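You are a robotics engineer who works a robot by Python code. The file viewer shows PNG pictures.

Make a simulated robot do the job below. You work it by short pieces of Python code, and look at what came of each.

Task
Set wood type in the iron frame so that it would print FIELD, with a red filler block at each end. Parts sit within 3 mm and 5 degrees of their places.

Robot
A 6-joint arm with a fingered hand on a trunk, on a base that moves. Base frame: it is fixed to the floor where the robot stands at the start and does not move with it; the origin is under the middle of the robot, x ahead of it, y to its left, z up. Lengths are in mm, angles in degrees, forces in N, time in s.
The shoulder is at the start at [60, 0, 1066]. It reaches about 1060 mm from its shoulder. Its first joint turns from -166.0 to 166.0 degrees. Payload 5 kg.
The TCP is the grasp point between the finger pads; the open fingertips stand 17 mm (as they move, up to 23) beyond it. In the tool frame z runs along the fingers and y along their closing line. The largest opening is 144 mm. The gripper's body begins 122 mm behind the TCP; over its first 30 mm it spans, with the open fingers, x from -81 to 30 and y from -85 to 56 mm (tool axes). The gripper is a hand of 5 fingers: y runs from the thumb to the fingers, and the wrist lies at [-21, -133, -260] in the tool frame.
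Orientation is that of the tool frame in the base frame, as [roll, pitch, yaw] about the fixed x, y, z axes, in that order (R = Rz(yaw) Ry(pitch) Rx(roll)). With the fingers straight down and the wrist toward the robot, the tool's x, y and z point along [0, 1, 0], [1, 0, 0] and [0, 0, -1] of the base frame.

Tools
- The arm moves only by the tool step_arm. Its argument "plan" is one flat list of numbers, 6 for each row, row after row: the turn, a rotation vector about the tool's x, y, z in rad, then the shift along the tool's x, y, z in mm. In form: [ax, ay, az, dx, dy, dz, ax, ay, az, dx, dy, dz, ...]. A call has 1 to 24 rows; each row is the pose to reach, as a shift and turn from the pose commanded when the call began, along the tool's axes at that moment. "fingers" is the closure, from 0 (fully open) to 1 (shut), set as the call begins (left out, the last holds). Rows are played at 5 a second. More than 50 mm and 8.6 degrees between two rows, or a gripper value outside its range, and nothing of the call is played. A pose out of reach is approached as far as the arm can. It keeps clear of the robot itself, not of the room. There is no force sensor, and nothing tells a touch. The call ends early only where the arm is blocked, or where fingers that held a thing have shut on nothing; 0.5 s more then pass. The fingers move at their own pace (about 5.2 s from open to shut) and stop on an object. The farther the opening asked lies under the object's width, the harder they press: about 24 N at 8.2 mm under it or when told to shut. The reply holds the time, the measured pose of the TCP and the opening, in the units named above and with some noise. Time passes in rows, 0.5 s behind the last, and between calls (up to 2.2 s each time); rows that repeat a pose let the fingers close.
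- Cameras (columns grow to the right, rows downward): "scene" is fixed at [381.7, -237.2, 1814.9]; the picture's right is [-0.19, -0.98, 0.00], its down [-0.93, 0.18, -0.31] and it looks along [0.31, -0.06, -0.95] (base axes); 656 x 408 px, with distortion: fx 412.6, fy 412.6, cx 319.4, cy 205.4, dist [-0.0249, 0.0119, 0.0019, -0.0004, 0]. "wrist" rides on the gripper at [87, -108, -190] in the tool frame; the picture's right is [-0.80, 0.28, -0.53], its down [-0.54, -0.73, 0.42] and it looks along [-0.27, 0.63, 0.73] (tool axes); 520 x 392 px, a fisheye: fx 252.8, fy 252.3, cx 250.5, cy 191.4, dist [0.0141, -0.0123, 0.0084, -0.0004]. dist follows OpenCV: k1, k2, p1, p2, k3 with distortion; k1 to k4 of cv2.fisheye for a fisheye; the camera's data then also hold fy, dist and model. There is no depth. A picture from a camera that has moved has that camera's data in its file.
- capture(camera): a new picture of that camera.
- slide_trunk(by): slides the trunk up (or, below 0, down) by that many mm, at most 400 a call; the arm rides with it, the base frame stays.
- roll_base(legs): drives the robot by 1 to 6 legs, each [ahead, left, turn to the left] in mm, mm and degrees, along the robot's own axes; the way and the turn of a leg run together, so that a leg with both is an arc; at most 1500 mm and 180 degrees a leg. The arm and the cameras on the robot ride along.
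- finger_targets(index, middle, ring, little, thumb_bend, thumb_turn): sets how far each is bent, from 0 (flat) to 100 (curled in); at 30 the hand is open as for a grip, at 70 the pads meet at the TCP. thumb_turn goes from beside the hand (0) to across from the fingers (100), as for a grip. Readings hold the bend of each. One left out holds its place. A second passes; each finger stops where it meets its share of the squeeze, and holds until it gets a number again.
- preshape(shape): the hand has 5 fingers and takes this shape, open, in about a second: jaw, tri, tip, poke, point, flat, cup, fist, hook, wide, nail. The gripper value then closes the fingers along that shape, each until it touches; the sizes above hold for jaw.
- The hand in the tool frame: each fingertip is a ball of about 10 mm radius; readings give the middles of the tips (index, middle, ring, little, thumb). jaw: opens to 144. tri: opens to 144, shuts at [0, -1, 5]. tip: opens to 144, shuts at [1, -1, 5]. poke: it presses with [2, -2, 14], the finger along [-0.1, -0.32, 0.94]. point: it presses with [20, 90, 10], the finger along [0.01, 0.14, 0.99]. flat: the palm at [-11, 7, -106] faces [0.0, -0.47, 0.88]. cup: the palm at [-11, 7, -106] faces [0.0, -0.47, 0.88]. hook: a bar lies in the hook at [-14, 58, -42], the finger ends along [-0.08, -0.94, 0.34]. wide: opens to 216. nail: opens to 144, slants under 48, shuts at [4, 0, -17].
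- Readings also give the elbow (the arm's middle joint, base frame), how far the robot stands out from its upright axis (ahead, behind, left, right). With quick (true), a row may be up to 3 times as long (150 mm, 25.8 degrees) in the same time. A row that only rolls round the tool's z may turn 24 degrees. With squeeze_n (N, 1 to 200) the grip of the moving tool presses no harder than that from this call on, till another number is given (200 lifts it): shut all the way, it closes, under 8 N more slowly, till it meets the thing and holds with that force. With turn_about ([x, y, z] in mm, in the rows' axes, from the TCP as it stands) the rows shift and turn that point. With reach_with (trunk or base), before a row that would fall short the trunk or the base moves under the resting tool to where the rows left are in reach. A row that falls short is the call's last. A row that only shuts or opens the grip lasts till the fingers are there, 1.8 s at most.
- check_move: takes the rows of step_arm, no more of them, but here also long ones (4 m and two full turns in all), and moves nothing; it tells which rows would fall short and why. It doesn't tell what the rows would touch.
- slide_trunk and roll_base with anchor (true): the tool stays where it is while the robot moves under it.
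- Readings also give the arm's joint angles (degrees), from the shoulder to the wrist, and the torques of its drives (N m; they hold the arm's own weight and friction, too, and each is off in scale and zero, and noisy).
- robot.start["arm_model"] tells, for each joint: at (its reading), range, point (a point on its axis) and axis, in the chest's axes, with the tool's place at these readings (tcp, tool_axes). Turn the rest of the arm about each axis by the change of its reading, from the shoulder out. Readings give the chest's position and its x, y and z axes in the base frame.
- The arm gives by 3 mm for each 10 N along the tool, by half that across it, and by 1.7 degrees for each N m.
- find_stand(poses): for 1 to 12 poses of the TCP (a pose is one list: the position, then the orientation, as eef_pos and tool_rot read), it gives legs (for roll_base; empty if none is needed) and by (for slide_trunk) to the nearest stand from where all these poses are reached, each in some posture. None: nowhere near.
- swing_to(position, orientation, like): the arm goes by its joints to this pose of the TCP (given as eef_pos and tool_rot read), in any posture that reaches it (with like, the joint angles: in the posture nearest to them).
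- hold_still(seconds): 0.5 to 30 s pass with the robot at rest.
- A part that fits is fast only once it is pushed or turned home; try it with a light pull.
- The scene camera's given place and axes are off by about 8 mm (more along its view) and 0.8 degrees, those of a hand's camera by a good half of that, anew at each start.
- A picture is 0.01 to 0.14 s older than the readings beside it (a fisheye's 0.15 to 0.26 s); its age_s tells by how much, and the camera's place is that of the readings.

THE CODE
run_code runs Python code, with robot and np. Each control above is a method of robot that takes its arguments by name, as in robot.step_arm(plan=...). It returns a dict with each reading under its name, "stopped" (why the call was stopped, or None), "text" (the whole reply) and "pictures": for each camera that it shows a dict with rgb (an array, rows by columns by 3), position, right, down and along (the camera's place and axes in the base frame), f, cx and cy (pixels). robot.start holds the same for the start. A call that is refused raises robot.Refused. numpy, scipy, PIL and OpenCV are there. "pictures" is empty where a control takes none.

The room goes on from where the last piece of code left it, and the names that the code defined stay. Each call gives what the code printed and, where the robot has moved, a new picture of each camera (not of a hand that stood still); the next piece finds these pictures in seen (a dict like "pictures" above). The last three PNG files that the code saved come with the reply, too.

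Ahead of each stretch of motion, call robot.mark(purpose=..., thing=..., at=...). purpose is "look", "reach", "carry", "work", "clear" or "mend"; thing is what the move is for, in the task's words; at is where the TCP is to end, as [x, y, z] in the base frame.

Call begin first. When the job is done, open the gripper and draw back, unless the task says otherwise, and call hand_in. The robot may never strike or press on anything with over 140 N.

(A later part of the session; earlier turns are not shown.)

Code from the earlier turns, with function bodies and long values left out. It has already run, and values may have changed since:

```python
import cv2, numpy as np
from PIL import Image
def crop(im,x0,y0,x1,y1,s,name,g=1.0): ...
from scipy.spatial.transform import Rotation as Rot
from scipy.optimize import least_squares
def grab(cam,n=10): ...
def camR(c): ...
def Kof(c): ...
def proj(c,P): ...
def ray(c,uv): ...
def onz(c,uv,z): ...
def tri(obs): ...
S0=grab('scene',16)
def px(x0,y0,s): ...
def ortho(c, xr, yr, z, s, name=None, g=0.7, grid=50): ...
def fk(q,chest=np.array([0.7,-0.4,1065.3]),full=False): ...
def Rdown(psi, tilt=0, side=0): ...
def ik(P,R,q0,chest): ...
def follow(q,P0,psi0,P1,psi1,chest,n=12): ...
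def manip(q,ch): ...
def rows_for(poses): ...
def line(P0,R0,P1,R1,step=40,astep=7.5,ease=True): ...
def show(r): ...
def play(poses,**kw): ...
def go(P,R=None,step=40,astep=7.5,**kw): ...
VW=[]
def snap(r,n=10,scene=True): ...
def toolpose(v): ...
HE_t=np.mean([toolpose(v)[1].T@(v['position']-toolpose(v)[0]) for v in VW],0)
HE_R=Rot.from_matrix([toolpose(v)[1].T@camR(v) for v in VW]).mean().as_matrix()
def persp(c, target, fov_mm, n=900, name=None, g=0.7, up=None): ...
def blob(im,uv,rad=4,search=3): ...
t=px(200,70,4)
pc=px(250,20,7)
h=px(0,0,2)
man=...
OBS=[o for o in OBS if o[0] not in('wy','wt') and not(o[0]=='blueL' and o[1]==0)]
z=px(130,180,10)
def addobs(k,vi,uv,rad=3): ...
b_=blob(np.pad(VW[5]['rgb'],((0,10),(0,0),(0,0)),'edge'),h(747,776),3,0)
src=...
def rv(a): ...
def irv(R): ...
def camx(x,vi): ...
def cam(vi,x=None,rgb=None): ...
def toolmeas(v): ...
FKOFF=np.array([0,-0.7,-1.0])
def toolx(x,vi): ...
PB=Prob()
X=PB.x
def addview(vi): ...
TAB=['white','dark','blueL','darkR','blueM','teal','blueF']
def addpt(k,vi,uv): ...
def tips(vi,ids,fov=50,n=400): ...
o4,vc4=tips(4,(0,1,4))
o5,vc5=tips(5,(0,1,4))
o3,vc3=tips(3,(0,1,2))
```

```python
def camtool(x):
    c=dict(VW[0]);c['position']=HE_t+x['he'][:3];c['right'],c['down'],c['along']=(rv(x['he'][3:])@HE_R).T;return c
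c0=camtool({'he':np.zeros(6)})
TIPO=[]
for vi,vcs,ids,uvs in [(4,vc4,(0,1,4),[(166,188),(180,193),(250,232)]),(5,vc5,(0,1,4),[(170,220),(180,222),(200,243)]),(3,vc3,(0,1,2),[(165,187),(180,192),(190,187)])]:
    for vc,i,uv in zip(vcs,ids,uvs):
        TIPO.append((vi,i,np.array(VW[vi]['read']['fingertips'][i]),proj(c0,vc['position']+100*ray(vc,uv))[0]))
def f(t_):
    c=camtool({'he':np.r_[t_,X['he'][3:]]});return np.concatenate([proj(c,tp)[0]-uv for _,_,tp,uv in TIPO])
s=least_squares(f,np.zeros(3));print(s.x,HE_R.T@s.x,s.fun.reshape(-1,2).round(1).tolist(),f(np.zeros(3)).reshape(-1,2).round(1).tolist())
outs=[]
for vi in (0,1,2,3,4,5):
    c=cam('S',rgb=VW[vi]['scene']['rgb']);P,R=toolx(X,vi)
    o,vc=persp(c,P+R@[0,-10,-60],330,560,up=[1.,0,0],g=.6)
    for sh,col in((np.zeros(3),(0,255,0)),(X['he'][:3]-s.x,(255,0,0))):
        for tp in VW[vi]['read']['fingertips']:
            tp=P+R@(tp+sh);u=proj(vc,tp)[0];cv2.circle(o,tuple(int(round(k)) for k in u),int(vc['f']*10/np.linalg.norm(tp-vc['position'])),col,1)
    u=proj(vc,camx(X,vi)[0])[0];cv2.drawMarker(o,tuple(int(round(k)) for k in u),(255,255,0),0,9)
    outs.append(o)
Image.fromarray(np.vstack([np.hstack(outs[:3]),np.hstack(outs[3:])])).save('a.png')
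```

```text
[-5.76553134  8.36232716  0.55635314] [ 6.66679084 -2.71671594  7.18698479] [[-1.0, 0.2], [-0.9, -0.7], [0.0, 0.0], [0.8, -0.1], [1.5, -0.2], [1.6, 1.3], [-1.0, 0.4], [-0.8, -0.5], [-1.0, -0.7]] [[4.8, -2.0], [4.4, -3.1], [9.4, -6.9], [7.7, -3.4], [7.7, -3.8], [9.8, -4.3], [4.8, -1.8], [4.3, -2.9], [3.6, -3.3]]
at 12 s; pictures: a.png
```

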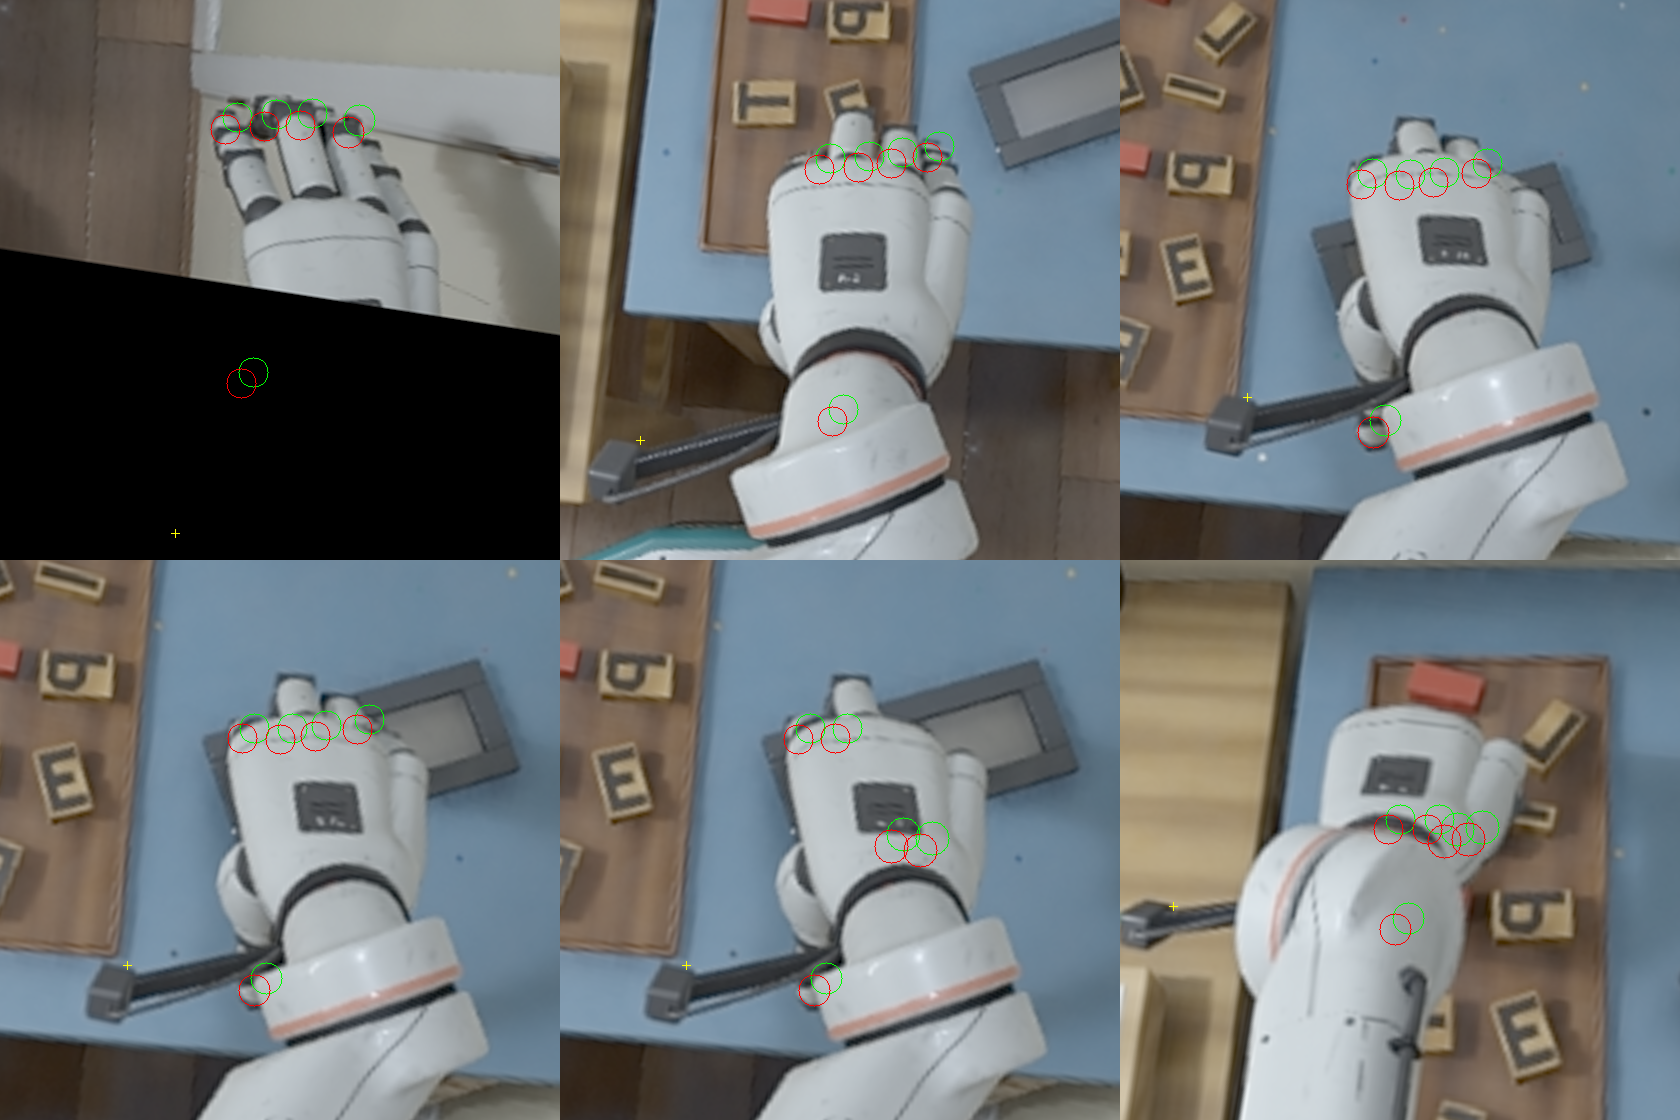

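```python
PB.add('tips',['he'],lambda x:np.concatenate([proj(camtool(x),tp)[0]-uv for _,_,tp,uv in TIPO])/1.6)
PB.solve(it=6)
print(X['he'].round(2),PB.sd['he'].round(2),X['ztab'],X['camS'])
SS=2
def prism(poly,z0,z1,T,cols,campos):
    # poly: ccw convex 2D; T=(R,t); cols=(top,[sides]) ; returns the visible faces
    R,t=T;poly=np.array(poly,float);n=len(poly)
    top=np.c_[poly,np.full(n,z1)]@R.T+t;bot=np.c_[poly,np.full(n,z0)]@R.T+t
    F=[(top,cols[0])]
    if z1>z0:
      for i in range(n):
        j=(i+1)%n;e=poly[j]-poly[i];nr=R@[e[1],-e[0],0]
        if nr@(campos-top[i])>0: F.append((np.array([top[j],top[i],bot[i],bot[j]]),cols[1][i%len(cols[1])]))
    return F
def rect(u0,u1,v0,v1): return [(u0,v0),(u1,v0),(u1,v1),(u0,v1)]
def Rz(a): a=np.radians(a);return np.array([[np.cos(a),-np.sin(a),0],[np.sin(a),np.cos(a),0],[0,0,1]])
def glyph(k,gw,gh,s,mid):
    a=gh/2;b=gw/2;stem=rect(-a,a,-b,-b+s);top=rect(a-s,a,-b,b);bot=rect(-a,-a+s,-b,b);m=rect(-s/2,s/2,-b,b-mid);c=rect(-a,a,-s/2,s/2);ch=7.
    if k=='F': return [stem,top,m]
    if k=='E': return [stem,top,m,bot]
    if k=='L': return [stem,bot]
    if k=='T': return [top,c]
    if k=='I': return [c]
    if k=='D': return [stem,rect(a-s,a,-b,b-ch),rect(-a,-a+s,-b,b-ch),[(-a,b-s-.5),(a,b-s-.5),(a-ch,b),(-a+ch,b)]]
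    if k=='P': return [stem,rect(a-s,a,-b,b-ch+1),rect(-s*.7,s*.3,-b,b-ch+1),[(-s*.7,b-s),(a,b-s),(a-5,b),(-s*.7+5,b)]]
    return []
def block_layers(k,T,x,campos):
    l,hh,hr,rel,gh,s,mg,mid=x['dims'];w=x['w'+k[0]][0]
    H=hr if k[0]=='R' else hh
    Ls=[prism(rect(-l/2,l/2,-w/2,w/2),0,H,T,(k+'t',[k+'s%d'%i for i in range(4)]),campos)]
    for g in glyph(k,w-2*mg,gh,s,mid): Ls.append(prism(g,H,H+max(rel,.01),T,(k+'g',[k+'g']),campos))
    return Ls
def cover(rays,poly,campos,f):
    V=poly-campos;N=np.cross(np.roll(V,-1,0),V);N/=np.linalg.norm(N,axis=1)[:,None]+1e-12
    d=np.clip((N*(f*SS)).astype(np.float32)@rays+.5,0,1)
    if len(d)==4: return np.maximum(d[0]+d[2]-1,0)*np.maximum(d[1]+d[3]-1,0)
    return d.prod(0)
class ROI:
    def __init__(s,c,pts,pad=7,rgb=None):
        im=c['rgb'] if rgb is None else rgb
        uv=proj(c,pts);H,W=im.shape[:2]
        s.x0,s.y0=np.maximum(np.floor(uv.min(0)-pad),0).astype(int);s.x1,s.y1=np.minimum(np.ceil(uv.max(0)+pad),[W,H]).astype(int)
        s.im=im[s.y0:s.y1,s.x0:s.x1].astype(float);s.h,s.w=s.im.shape[:2];s.f=c['f']
        U,V=np.meshgrid(s.x0+(np.arange(s.w*SS)+.5)/SS-.5,s.y0+(np.arange(s.h*SS)+.5)/SS-.5)
        s.rc=(ray(c,np.c_[U.ravel(),V.ravel()])@camR(c)).T.astype(np.float32).copy()
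        U,V=np.meshgrid(np.linspace(-1,1,s.w),np.linspace(-1,1,s.h));s.U=U;s.V=V;s.mask=np.ones((s.h,s.w),bool)
    def alphas(s,layers,p,R,sig):
        rays=R.astype(np.float32)@s.rc;A={};rem=np.ones(rays.shape[1],np.float32)
        for L in layers[::-1]:
            cs=[cover(rays,poly,p,s.f) for poly,_ in L];tot=sum(cs);k=1/np.maximum(tot,1)
            for cv_,(_,col) in zip(cs,L): A[col]=A.get(col,0)+cv_*k*rem
            rem=rem*(1-tot*k)
        A['bg']=rem
        return {k:cv2.resize(cv2.GaussianBlur(a.reshape(s.h*SS,s.w*SS),(15,15),sig*SS,borderType=cv2.BORDER_REPLICATE),(s.w,s.h),interpolation=cv2.INTER_AREA) for k,a in A.items()}
    def fit(s,A,img=False,grad=('bg',)):
        B=[]
        for k,a in A.items():
            B.append(a)
            if k in grad: B+=[a*s.U,a*s.V,a*s.U*s.V,a*s.U**2,a*s.V**2]
        B=np.stack(B,-1).astype(float);Bm=B[s.mask];y=s.im[s.mask];mu=y.mean(0)
        c=np.linalg.solve(Bm.T@Bm+.3*np.eye(B.shape[-1]),Bm.T@(y-mu))
        if img: return B@c+mu
        return (Bm@c+mu-y).ravel()
def robust(r,k=12.): return np.sign(r)*np.sqrt(2*k*(np.sqrt(k*k+r*r)-k))
def panel(ims,s=6):
    return np.hstack([cv2.resize(np.clip(i,0,255).astype(np.float32),None,fx=s,fy=s,interpolation=cv2.INTER_CUBIC) for i in ims])
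def sheet(ps,name,W=1700,g=.7):
    rows=[];cur=[];wd=0
    for p in ps+[None]:
        if p is None or (wd+p.shape[1]>W and cur):
            H=max(q.shape[0] for q in cur);rw=np.hstack([np.pad(q,((0,H-q.shape[0]+4),(0,4),(0,0))) for q in cur]);rows.append(rw);cur=[];wd=0
        if p is not None: cur.append(p);wd+=p.shape[1]+4
    Wm=max(r_.shape[1] for r_ in rows);o=np.vstack([np.pad(r_,((0,0),(0,Wm-r_.shape[1]),(0,0))) for r_ in rows])
    Image.fromarray((255*(np.clip(o,0,255)/255)**g).astype(np.uint8)).save(name)
zt=X['ztab'][0]
o=[ortho(cam(vi),(560,980),(-280,-70),zt+26,1.9) for vi in ['S',2,3,5]]
Image.fromarray(np.hstack(o)).save('a.png')
o=[ortho(cam(vi),(620,820),(-560,-280),zt+10,2.8) for vi in ['S',2,3,5]]
Image.fromarray(np.vstack([np.hstack(o[:2]),np.hstack(o[2:])])).save('b.png')
```

```text
cost 300.2 step 8.0
cost 45.6 step 0.3
cost 45.5 step 0.0
[-5.07  7.44 -0.41 -0.85 -2.52  1.58] [0.91 1.18 1.73 0.59 0.42 0.48] [821.09306795] [ 2.57083096  3.80135094  8.25314253 -0.24328397  2.92441556 -1.05806676]
at 12 s; pictures: a.png, b.png
```

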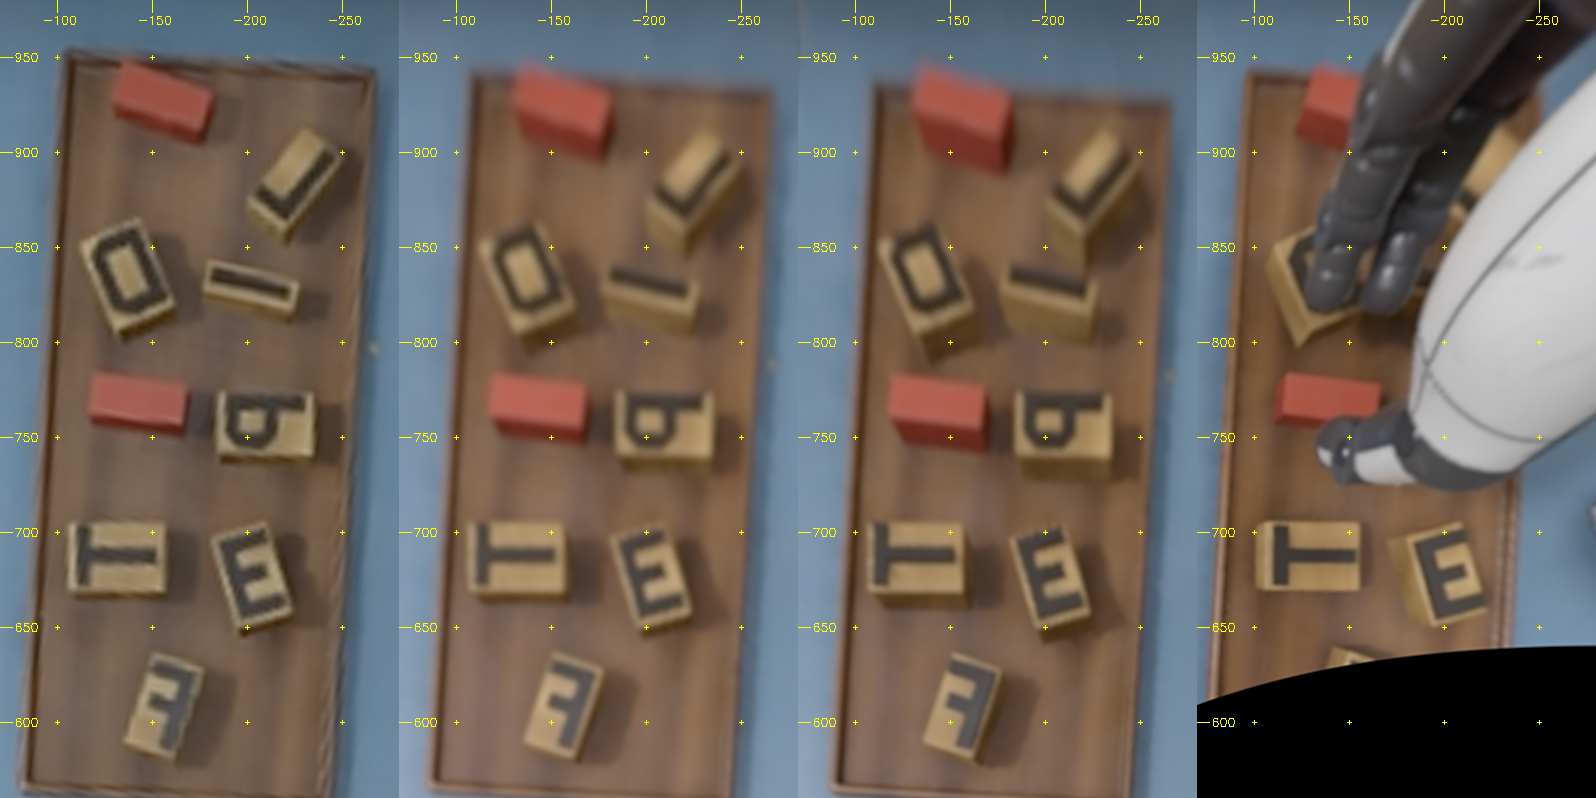

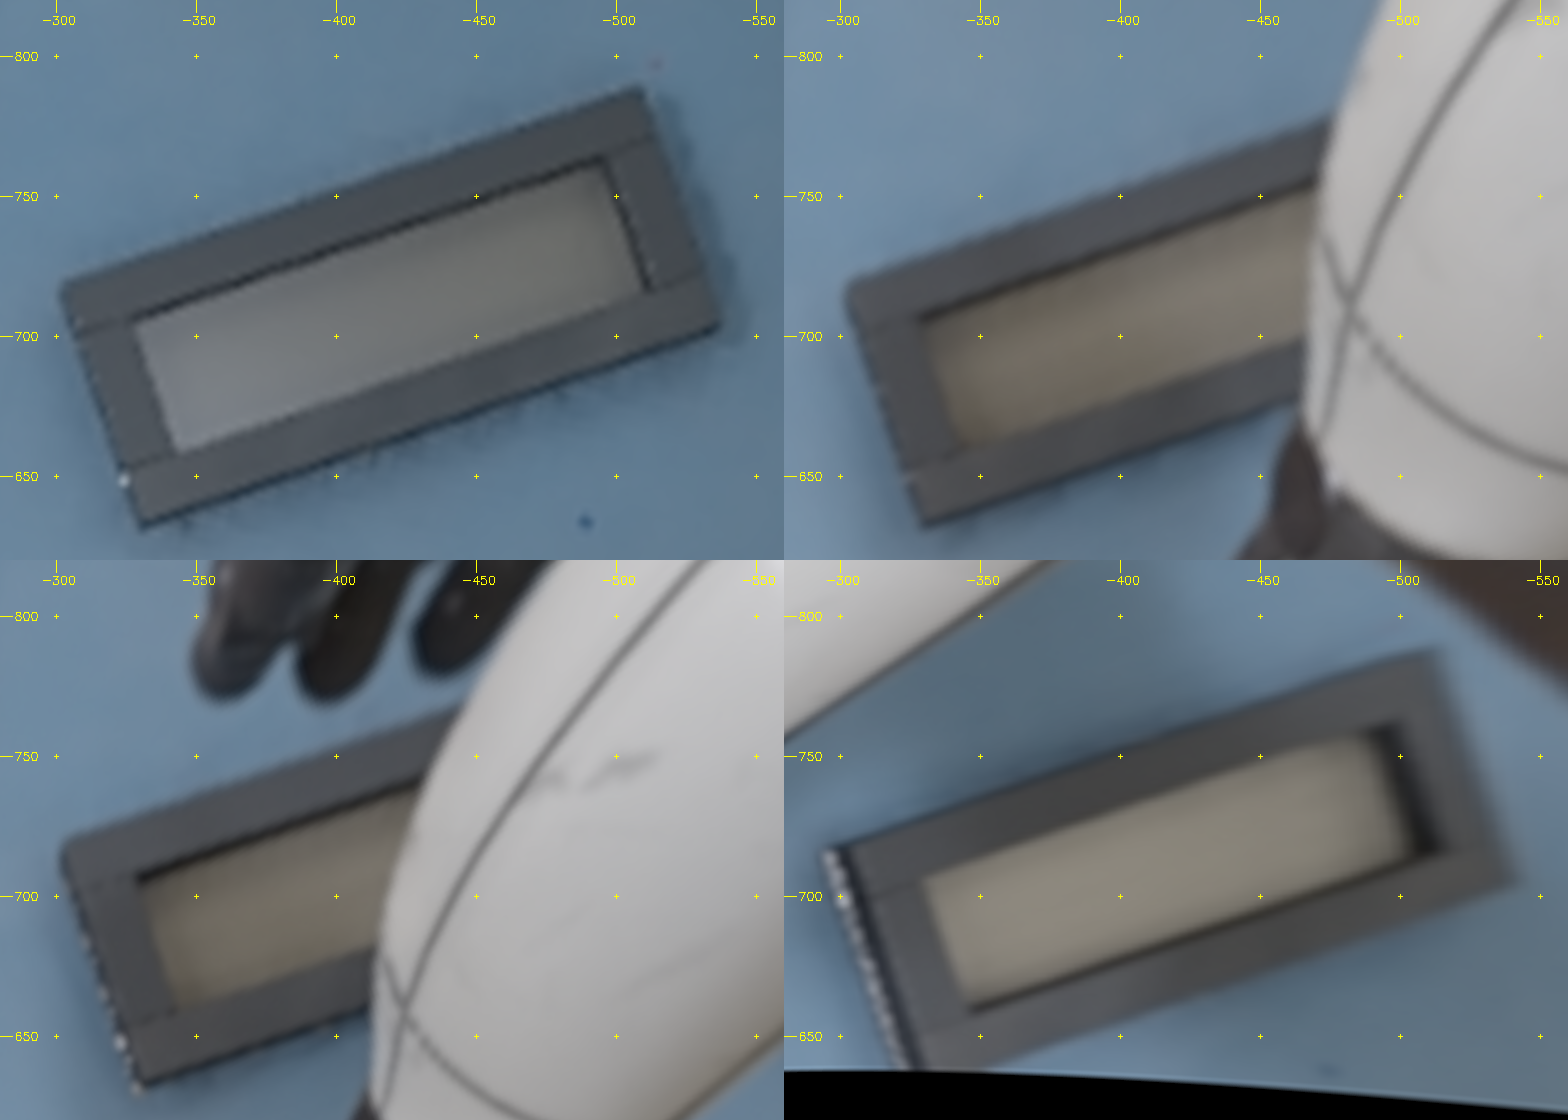

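```python
import time
init={'R1':(932,-156,72),'R2':(770,-142,83),'L':(886,-225,-40),'D':(836,-137,24),'I':(831,-202,77),'P':(757,-210,89),'T':(687,-132,89),'E':(677,-203,199),'F':(608,-156,-17)}
for k,v in init.items(): X['b'+k]=np.array(v,float)
for k,v in dict(R=20,L=26,D=33,I=13,P=32,T=36,E=29,F=28).items(): X['w'+k]=np.array([float(v)])
X['dims']=np.array([50,22,20,1.5,42,7,2.5,5.]);X['ztray']=np.array([zt+3]);X['sig']=np.array([.65,1.05])
X['fr']=np.array([711.5,-420.,19.3]);X['frd']=np.array([51.,178.,20.,zt+10,zt+3,20.])
def frame_layers(x,campos,inner=[]):
    T=(Rz(x['fr'][2]),np.r_[x['fr'][:2],0]);a,b,m,z1,z0,m2=x['frd'];a/=2;b/=2;zb=x['ztab'][0]
    W=lambda P:np.array(P,float)@T[0].T+T[1]
    Ls=[[(W([(u,v,z0) for u,v in rect(-a-5,a+5,-b-5,b+5)]),'floor')]]
    I=rect(-a,a,-b,b);O=rect(-a-m,a+m,-b-m2,b+m2);walls=[];outer=[];near=[];far=[]
    for i in range(4):
        j=(i+1)%4;e=np.subtract(I[j],I[i]);nr=T[0]@[e[1],-e[0],0]
        vis=-nr@(campos-W([(*I[i],z1)])[0])>0
        if vis: walls.append((W([(*I[i],z1),(*I[j],z1),(*I[j],z0),(*I[i],z0)]),'fi%d'%i))
        if nr@(campos-W([(*O[i],z1)])[0])>0: outer.append((W([(*O[j],z1),(*O[i],z1),(*O[i],zb),(*O[j],zb)]),'fo%d'%i))
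        bar=[rect(-a,a,-b-m2,-b),rect(a,a+m,-b-m2,b+m2),rect(-a,a,b,b+m2),rect(-a-m,-a,-b-m2,b+m2)][i]
        (far if vis else near).append((W([(u,v,z1) for u,v in bar]),'ft'))
    if not inner: return Ls+[walls+far+near+outer]
    return Ls+[walls+far]+inner+[near+outer]
HM={}
def handmask(polys,grow=4):
    m=np.zeros((392,520),np.uint8)
    for p in polys: cv2.fillPoly(m,[np.round(np.array(p)/2).astype(np.int32)],1)
    m=cv2.dilate(m,cv2.getStructuringElement(cv2.MORPH_ELLIPSE,(2*grow+1,2*grow+1)))
    U,V=np.meshgrid(np.arange(520),np.arange(392));m[np.hypot(U-250.5,V-191.4)>280]=1
    return m==0
palm=[(622,262),(650,245),(690,245),(800,305),(900,362),(1010,458),(1040,450),(1040,784),(910,760),(895,718),(820,690),(765,600),(742,520),(700,400),(655,378),(625,330)]
th_open=[(745,400),(715,380),(660,382),(600,408),(545,455),(520,520),(503,557),(485,582),(445,610),(422,612),(410,655),(388,662),(394,692),(425,697),(445,682),(490,680),(530,650),(565,642),(680,575),(740,530)]
fi_open=[(622,262),(550,298),(505,335),(488,360),(500,378),(525,378),(535,400),(562,398),(575,417),(620,405),(660,380)]
th_half=[(745,400),(715,380),(660,382),(600,410),(550,455),(525,505),(510,547),(475,553),(450,541),(430,550),(428,580),(440,605),(500,622),(530,640),(570,638),(680,578),(740,530)]
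fi_half=[(622,262),(530,312),(505,355),(480,378),(455,425),(462,445),(495,452),(505,472),(530,470),(660,380)]
for vi in range(5): HM[vi]=handmask([palm,th_open,fi_open])
HM[5]=handmask([palm,th_half,fi_half])
RO={}
def Tb(x,k): return Rz(x['b'+k][2]),np.r_[x['b'+k][:2],x['ztray']]
def addphoto(name,vi,layf,deps,rgb=None,others=None,band=3,grad=('bg',),extra=None,wt=20.):
    c=cam(vi,rgb=rgb);p,R=camx(X,vi);Ls=layf(X,p);si=0 if vi=='S' else 1
    ro=ROI(c,np.vstack([q for L in Ls for q,_ in L]))
    A=ro.alphas(Ls,p,R,.5);ker=cv2.getStructuringElement(cv2.MORPH_ELLIPSE,(2*band+1,2*band+1))
    ro.mask=cv2.dilate((A['bg']<.5).astype(np.uint8),ker)>0
    if others is not None:
        B=ro.alphas(others(X,p),p,R,1.2);ro.mask&=B['bg']>.97
    if vi!='S': ro.mask&=HM[vi][ro.y0:ro.y1,ro.x0:ro.x1]
    if extra is not None: ro.mask&=extra[ro.y0:ro.y1,ro.x0:ro.x1]
    def f(x,img=False):
        p,R=camx(x,vi);r_=ro.fit(ro.alphas(layf(x,p),p,R,x['sig'][si]),img,grad)
        return r_ if img else robust(r_)/wt
    RO[name]=(ro,f);PB.add(name,deps+['cam%s'%vi,'sig'],f)
def viewfit(names,fn,s=5):
    sheet([panel([RO[n][0].im,np.where(RO[n][0].mask[...,None],RO[n][1](X,True),0)],s) for n in names],fn)
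INTRAY=list(init)
def addblock(k,vi,rgb=None,tag=''):
    oth=[j for j in INTRAY if j!=k]
    addphoto('ph_%s_%s%s'%(k,vi,tag),vi,lambda x,p:block_layers(k,Tb(x,k),x,p),['b'+k,'w'+k[0],'dims','ztray'],rgb=rgb,others=lambda x,p:[block_layers(j,Tb(x,j),x,p)[0] for j in oth])
for k in init:
    for vi in('S',1,2,3): addblock(k,vi)
for k in('R2','T','E','D'): addblock(k,5)
for vi in('S',0,2,3,5): addphoto('fr_%s'%vi,vi,frame_layers,['fr','frd','ztab'],grad=('bg','floor','ft'))
t0=time.time()
ph=[n for n in PB.terms if n[:3] in('ph_','fr_')]
PB.solve(ph,lambda d:d[:3]!='cam' and d not in('ztab',),it=4);print(time.time()-t0)
for k in PB.sd: print(k,X[k].round(2),PB.sd[k].round(2))
viewfit([n for n in ph if n[:2]=='ph' and n[-1] in 'S35'],'a.png',4)
viewfit([n for n in ph if n[:2]=='fr'],'b.png',4)
```

```text
cost 18638.3 step 2.26
cost 10415.7 step 1.95
cost 9390.7 step 0.26
cost 9371.6 step 0.06
4.023500442504883
bD [ 836.74 -136.6    23.3 ] [0.05 0.05 0.18]
bE [ 678.03 -202.35  196.05] [0.03 0.03 0.11]
bF [ 609.44 -155.69  -18.88] [0.04 0.04 0.13]
bI [ 830.83 -201.58   76.35] [0.07 0.09 0.27]
bL [ 886.83 -224.75  -38.83] [0.1  0.09 0.27]
bP [ 757.88 -209.9    88.18] [0.06 0.05 0.2 ]
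bR1 [ 931.29 -154.75   71.77] [0.19 0.14 0.49]
bR2 [ 771.58 -141.74   83.28] [0.12 0.08 0.22]
bT [ 687.69 -131.34   89.59] [0.02 0.03 0.08]
dims [50.04 18.34 16.48  3.8  42.25  7.35  2.29  5.22] [0.05 0.15 0.2  0.07 0.05 0.04 0.03 0.09]
fr [ 710.92 -419.3    18.9 ] [0.06 0.11 0.04]
frd [ 51.39 178.27  19.17 833.99 825.6   19.02] [0.13 0.29 0.09 0.14 0.2  0.19]
sig [0.37 0.95] [0.01 0.01]
wD [34.] [0.11]
wE [29.96] [0.07]
wF [28.61] [0.08]
wI [16.14] [0.23]
wL [26.59] [0.2]
wP [32.21] [0.12]
wR [22.13] [0.14]
wT [36.35] [0.07]
ztray [827.28] [0.15]
at 12 s; pictures: a.png, b.png
```

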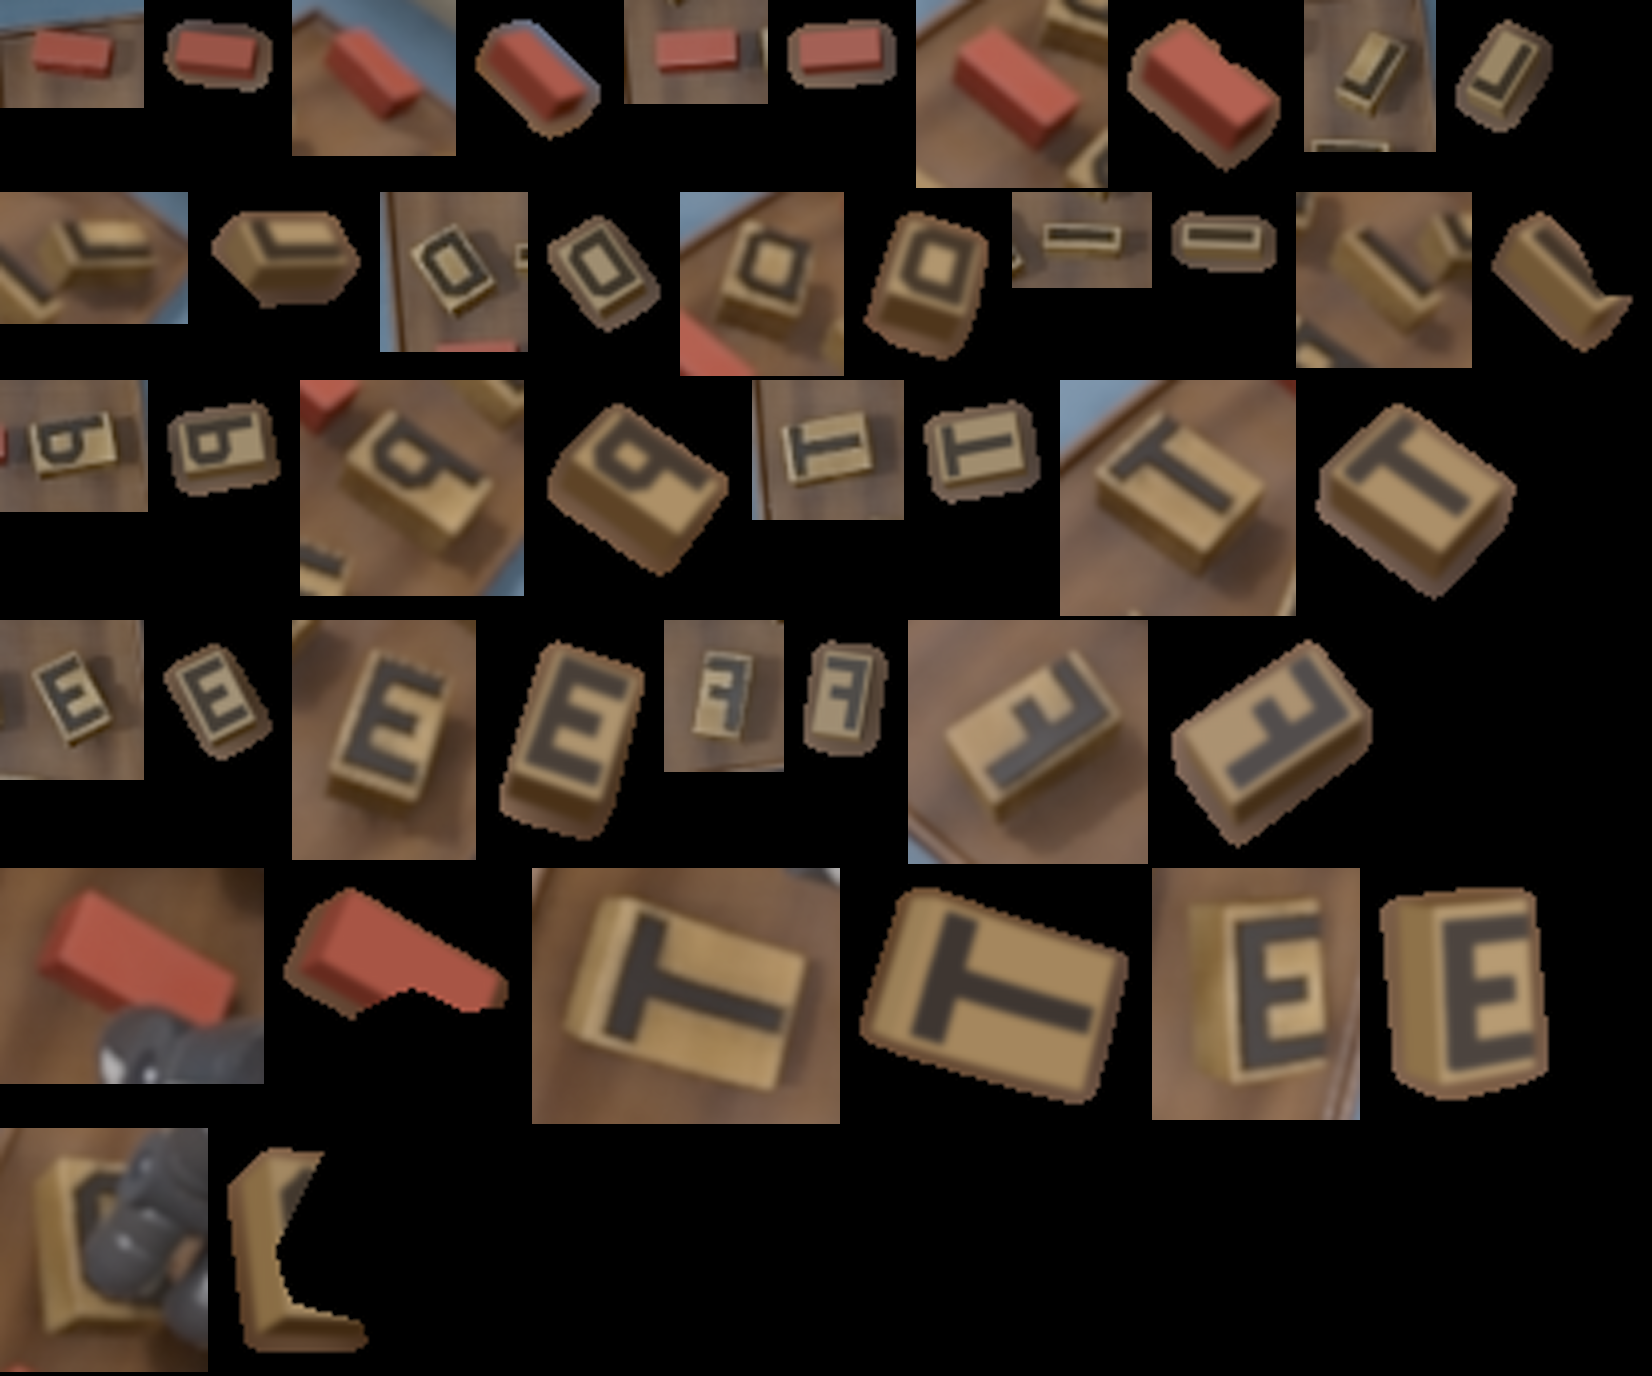

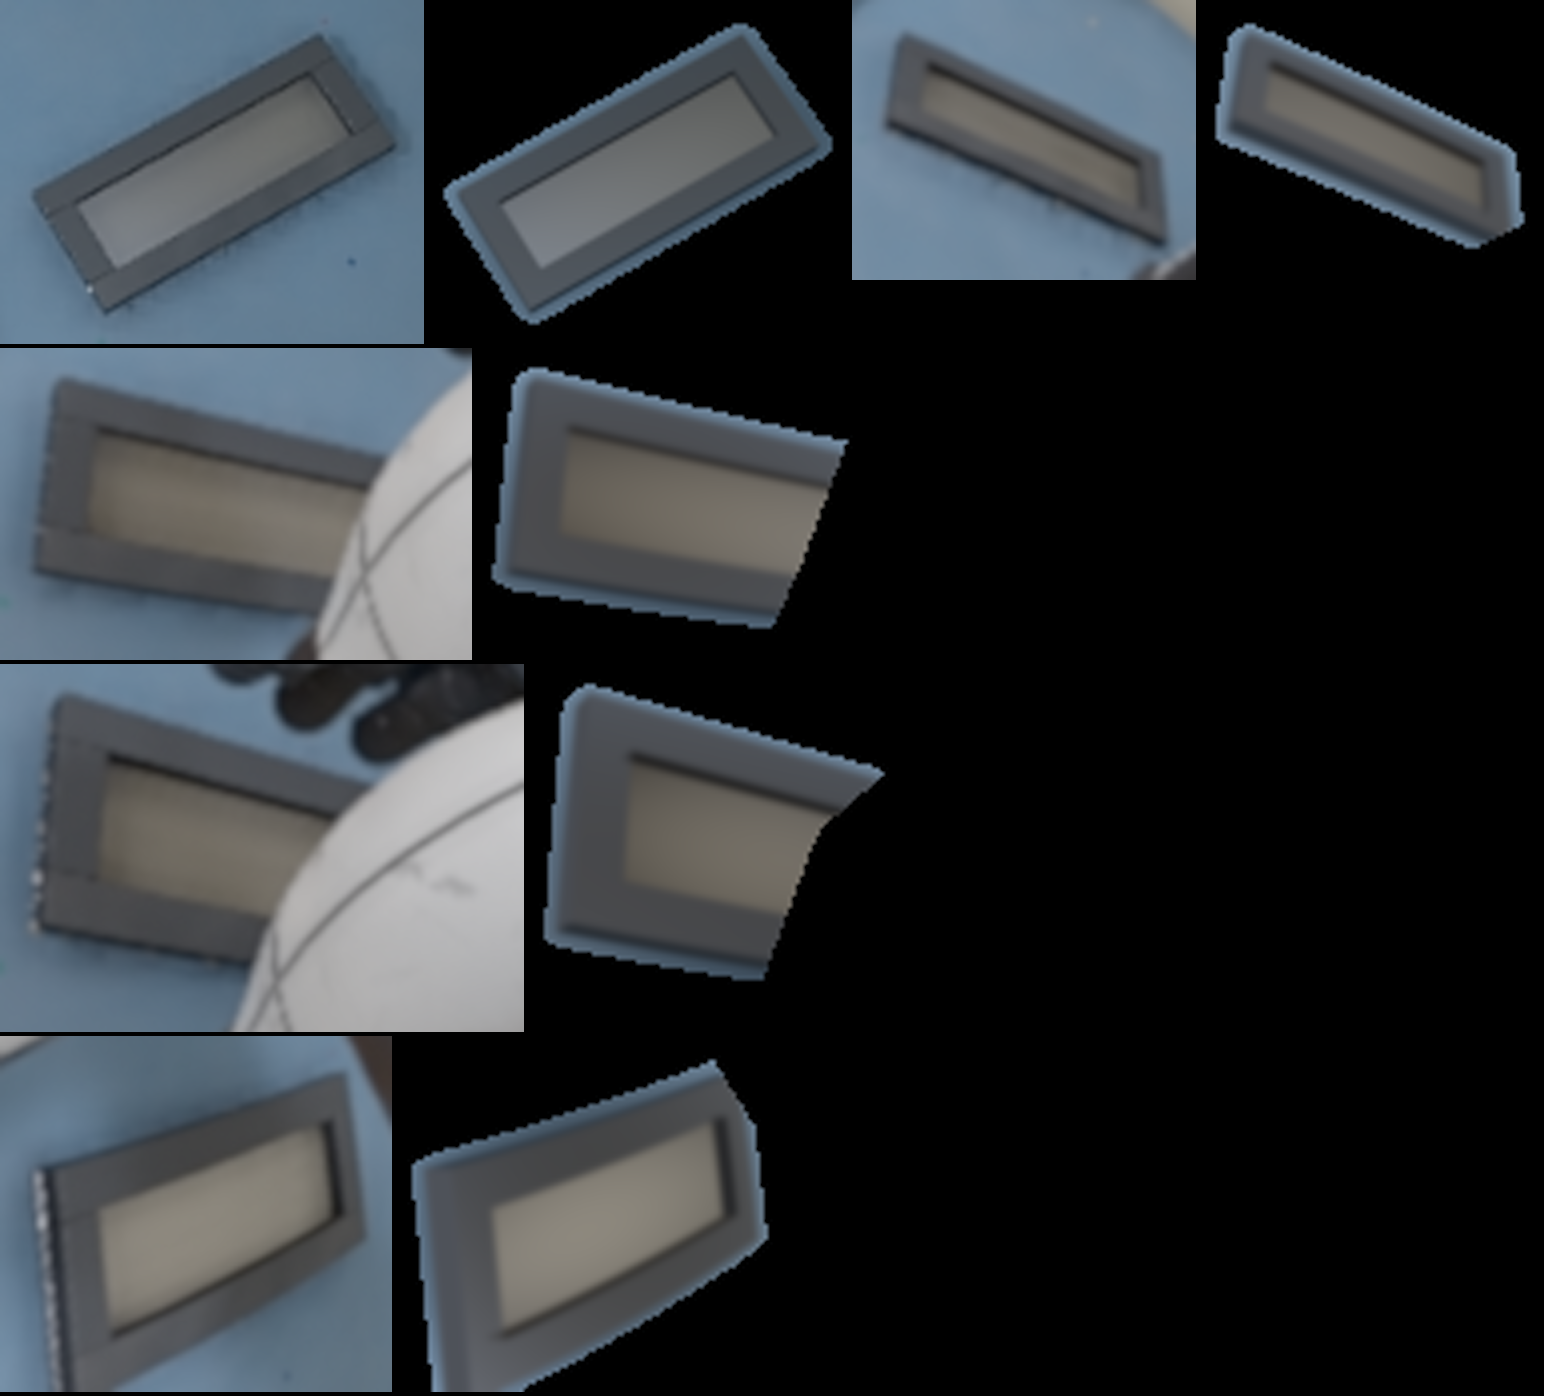

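```python
def frame_layers(x,campos,inner=[]):
    T=(Rz(x['fr'][2]),np.r_[x['fr'][:2],0]);a,b,m,z1,z0,m2=x['frd'];a/=2;b/=2;zb=x['ztab'][0]
    W=lambda P:np.array(P,float)@T[0].T+T[1]
    Ls=[[(W([(u,v,z0) for u,v in rect(-a-5,a+5,-b-5,b+5)]),'floor')]]
    I=rect(-a,a,-b,b);O=rect(-a-m,a+m,-b-m2,b+m2);walls=[];outer=[];near=[];far=[]
    for i in range(4):
        j=(i+1)%4;e=np.subtract(I[j],I[i]);nr=T[0]@[e[1],-e[0],0]
        vis=-nr@(campos-W([(*I[i],z1)])[0])>0
        if vis: walls.append((W([(*I[i],z1),(*I[j],z1),(*I[j],z0),(*I[i],z0)]),'fi%d'%i))
        if nr@(campos-W([(*O[i],z1)])[0])>0:
            outer.append((W([(*O[j],z1),(*O[i],z1),(*O[i],z0),(*O[j],z0)]),'fo%d'%i))
            outer.append((W([(*O[j],z0),(*O[i],z0),(*O[i],zb),(*O[j],zb)]),'fp%d'%i))
        bar=[rect(-a,a,-b-m2,-b),rect(a,a+m,-b-m2,b+m2),rect(-a,a,b,b+m2),rect(-a-m,-a,-b-m2,b+m2)][i]
        (far if vis else near).append((W([(u,v,z1) for u,v in bar]),'ft'))
    if not inner: return Ls+[walls,far+near+outer]
    return Ls+[walls+far]+inner+[near+outer]
GAM=1.0
def fit(s,A,img=False,grad=('bg',)):
    B=[]
    for k,a in A.items():
        B.append(a)
        if k in grad: B+=[a*s.U,a*s.V,a*s.U*s.V,a*s.U**2,a*s.V**2]
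    B=np.stack(B,-1).astype(float);Bm=B[s.mask];y0=s.im[s.mask];y=(y0/255)**GAM;mu=y.mean(0)
    wv=((y0.mean(1)+10)/100)**(1-GAM);Bw=Bm*wv[:,None]
    c=np.linalg.solve(Bw.T@Bw+.1*np.eye(B.shape[-1]),Bw.T@((y-mu)*wv[:,None]))
    if img: return 255*np.maximum(B@c+mu,1e-4)**(1/GAM)
    return (255*np.maximum(Bm@c+mu,1e-4)**(1/GAM)-y0).ravel()
ROI.fit=fit
for k in init:
    for vi in('S',1,2,3): addblock(k,vi)
for k in('R2','T','E','D'): addblock(k,5)
for vi in('S',0,2,3,5): addphoto('fr_%s'%vi,vi,frame_layers,['fr','frd','ztab'],grad=('bg','floor','ft'))
for GAM in(1.0,2.2):
    PB.solve(it=5)
    print('GAM',GAM,[(v,round(sum((PB.terms[n][1](X)**2).sum() for n in ph if n[-1]==v))) for v in 'S1235'])
    for k in PB.sd:
        if k[0]!='p' and k[:3]!='cam': print(k,X[k].round(2))
```

```text
cost 8472.1 step 2.74
cost 8195.6 step 1.48
cost 8173.9 step 0.86
cost 8173.1 step 1.09
cost 8173.4 step 1.17
GAM 1.0 [('S', 1322), ('1', 914), ('2', 1481), ('3', 2150), ('5', 2141)]
bD [ 837.77 -135.01   23.45]
bE [ 678.76 -201.35  196.22]
bF [ 609.84 -154.8   -18.64]
bI [ 832.04 -200.14   76.58]
bL [ 888.26 -223.17  -38.61]
bP [ 758.8  -208.68   88.37]
bR1 [ 932.74 -152.81   71.85]
bR2 [ 772.44 -140.27   83.42]
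bT [ 688.22 -130.19   89.74]
dims [50.18 18.52 16.6   3.77 42.33  7.36  2.28  5.14]
fr [ 712.21 -418.69   19.02]
frd [ 51.4  177.88  19.74 832.47 826.23  20.27]
he [-4.39  7.35  0.25 -1.2  -2.76  0.86]
sig [0.37 0.94]
wD [34.04]
wE [29.98]
wF [28.47]
wI [16.23]
wL [26.69]
wP [32.3]
wR [22.23]
wT [36.41]
ztab [820.38]
ztray [826.14]
cost 10234.5 step 1.14
cost 8271.9 step 0.67
cost 8212.9 step 0.79
cost 8205.2 step 1.2
cost 8209.4 step 0.71
GAM 2.2 [('S', 1348), ('1', 888), ('2', 1459), ('3', 2165), ('5', 2157)]
bD [ 837.2  -134.59   23.12]
bE [ 678.09 -201.15  196.25]
bF [ 609.06 -154.75  -18.62]
bI [ 831.4  -199.81   76.48]
bL [ 887.78 -222.76  -38.83]
bP [ 758.17 -208.46   88.27]
bR1 [ 931.92 -152.35   72.1 ]
bR2 [ 771.65 -139.73   83.55]
bT [ 687.54 -129.93   89.8 ]
dims [49.38 19.32 17.83  3.46 43.27  8.37  1.51  5.03]
fr [ 711.72 -418.5    19.1 ]
frd [ 51.32 178.19  19.71 834.78 826.66  20.  ]
he [-4.32  6.43 -1.26 -1.27 -2.81  0.66]
sig [0.34 0.88]
wD [33.45]
wE [29.28]
wF [27.68]
wI [15.88]
wL [25.86]
wP [31.42]
wR [21.52]
wT [35.75]
ztab [821.68]
ztray [826.89]
at 12 s; pictures: none, as the robot has not moved
```

```python
GAM=1.6
robot.mark(purpose='reach',thing='red filler block',at=[772,-141,845])
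r=robot.preshape(shape='tip');show(r)
r=go([771.5,-141,872],Rdown(-6.5),step=1.6,fingers=0.80)
w=snap(r)
o,vc6=tips(6,(0,4));Image.fromarray(o).save('b.png')
crop(w['rgb'],0,0,520,392,2,'a.png',.7)
```

```text
{'stopped': None, 'time': 12.5, 'eef_pos': [768.9, -130.5, 894.4], 'tool_rot': [-179.7, 0.2, 84.1], 'opening': 130.9, 'fingertips': [[0.8, 80.7, 3.9], [-12.4, -5.0, -64.5], [-36.0, -10.0, -79.2], [-51.1, -12.0, -88.5], [-0.3, -82.4, 3.3]], 'bend': [31.0, 92.0, 95.0, 96.0, 34.0, 98.0], 'joint angles': [0.8, 8.8, 0.0, 108.3, -14.9, 30.6, 2.6], 'joint torques': [-0.3, -24.6, -0.18, -17.92, 0.18, -2.28, 0.21], 'chest position': [99.8, -129.6, 965.8]}
{'stopped': None, 'time': 18.8, 'eef_pos': [770.2, -141.5, 871.5], 'tool_rot': [180.0, 0.2, 83.5], 'opening': 30.9, 'fingertips': [[6.4, 23.5, 6.2], [-17.2, -4.6, -67.1], [-36.0, -10.0, -79.2], [-51.7, -12.7, -86.3], [0.1, -25.8, 4.1]], 'bend': [62.0, 93.0, 95.0, 96.0, 62.0, 100.0], 'joint angles': [2.0, 10.4, 0.0, 110.0, -13.9, 26.4, 3.4], 'joint torques': [-0.36, -25.16, -0.22, -17.75, 0.04, -2.28, 0.29], 'chest position': [99.8, -129.6, 965.8]}
cmd [ 771.5 -141.   872. ] [180.    0.   83.5]
view 6
at 19 s; pictures: scene, wrist, b.png, a.png
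```

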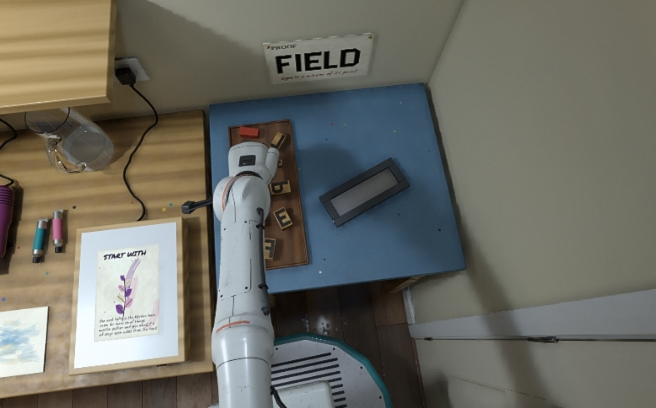

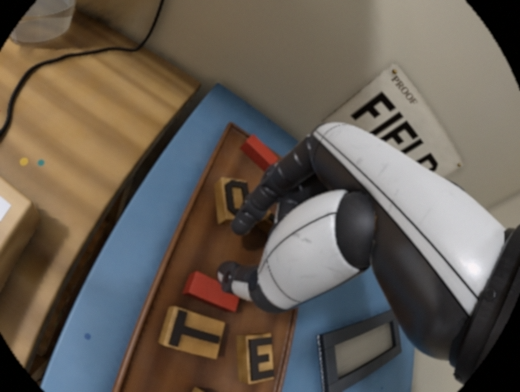

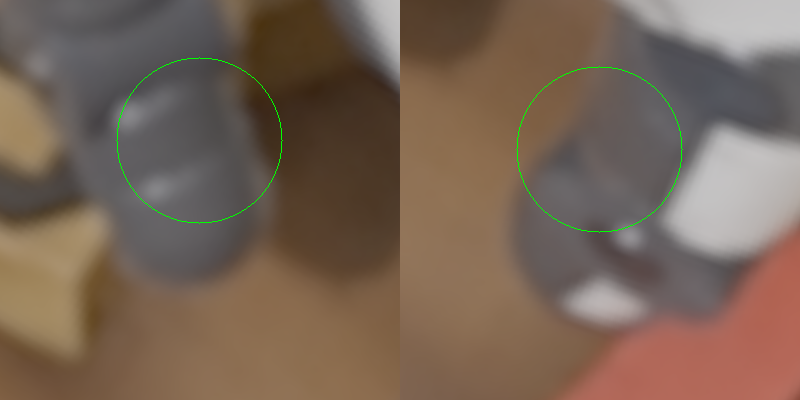

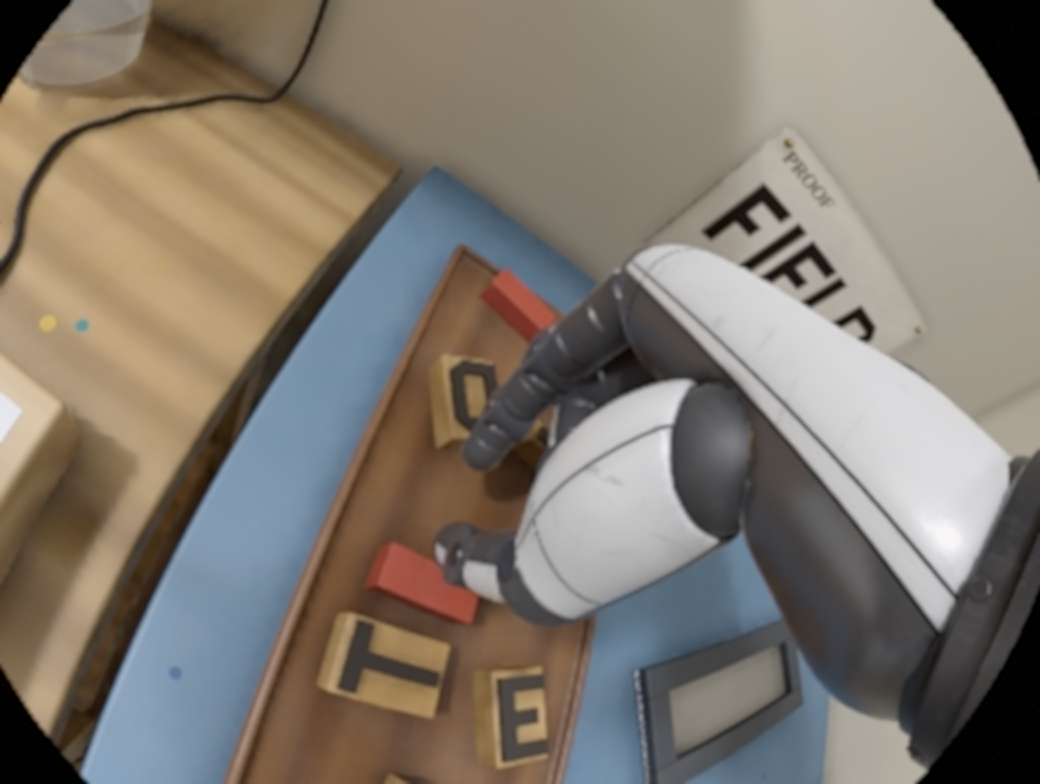

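```python
th_tip=[(745,400),(715,380),(660,382),(600,410),(550,455),(525,505),(515,535),(480,533),(458,521),(438,530),(432,555),(445,585),(500,602),(530,622),(565,622),(680,575),(740,530)]
fi_tip=[(622,262),(535,338),(500,385),(462,445),(468,465),(490,470),(530,425),(555,405),(548,450),(660,380)]
HM[6]=handmask([palm,th_tip,fi_tip])
def autopts(vi,search=2,verbose=False):
    n=0
    for k in TAB+['wy','wt','pinL','pinR']:
        P=np.r_[X['p'+k],X['ztab']] if k in TAB else X['p'+k];uv=proj(cam(vi),P)[0]
        if not(12<uv[0]<508 and 12<uv[1]<380): continue
        u,v=np.round(uv).astype(int)
        if not HM[vi][v-4:v+5,u-4:u+5].all(): continue
        b_=blob(VW[vi]['rgb'],uv,rad=3 if k[:3]=='pin' else 5 if k[0]=='w' else 4,search=search)
        if b_ is None: continue
        ok=b_[1]>(22 if k in TAB else 14) and np.linalg.norm(b_[0]-uv)<search+1.5 and b_[2]<3.2
        if verbose: print(k,(b_[0]-uv).round(2),round(b_[1]),ok)
        if ok: addpt(k,vi,b_[0]);n+=1
    return n
def vterms(vi): return [n for n,(d,f) in PB.terms.items() if 'cam%s'%vi in d]
addview(6);autopts(6,verbose=True)
PB.solve(vterms(6),lambda d:d=='cam6',verbose=False)
o=[ortho(cam(vi),(640,980),(-280,-70),844,2.4) for vi in [5,6]]+[ortho(cam('S',rgb=VW[6]['scene']['rgb']),(640,980),(-280,-70),844,2.4)]
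Image.fromarray(np.hstack(o)).save('a.png')
```

```text
blueL [0.24 0.96] 34 True
wy [-0.2   0.51] 19 True
wt [-0.07  0.63] 34 True
pinL [-0.    0.27] 24 True
pinR [0.11 0.24] 27 True
at 19 s; pictures: a.png
```

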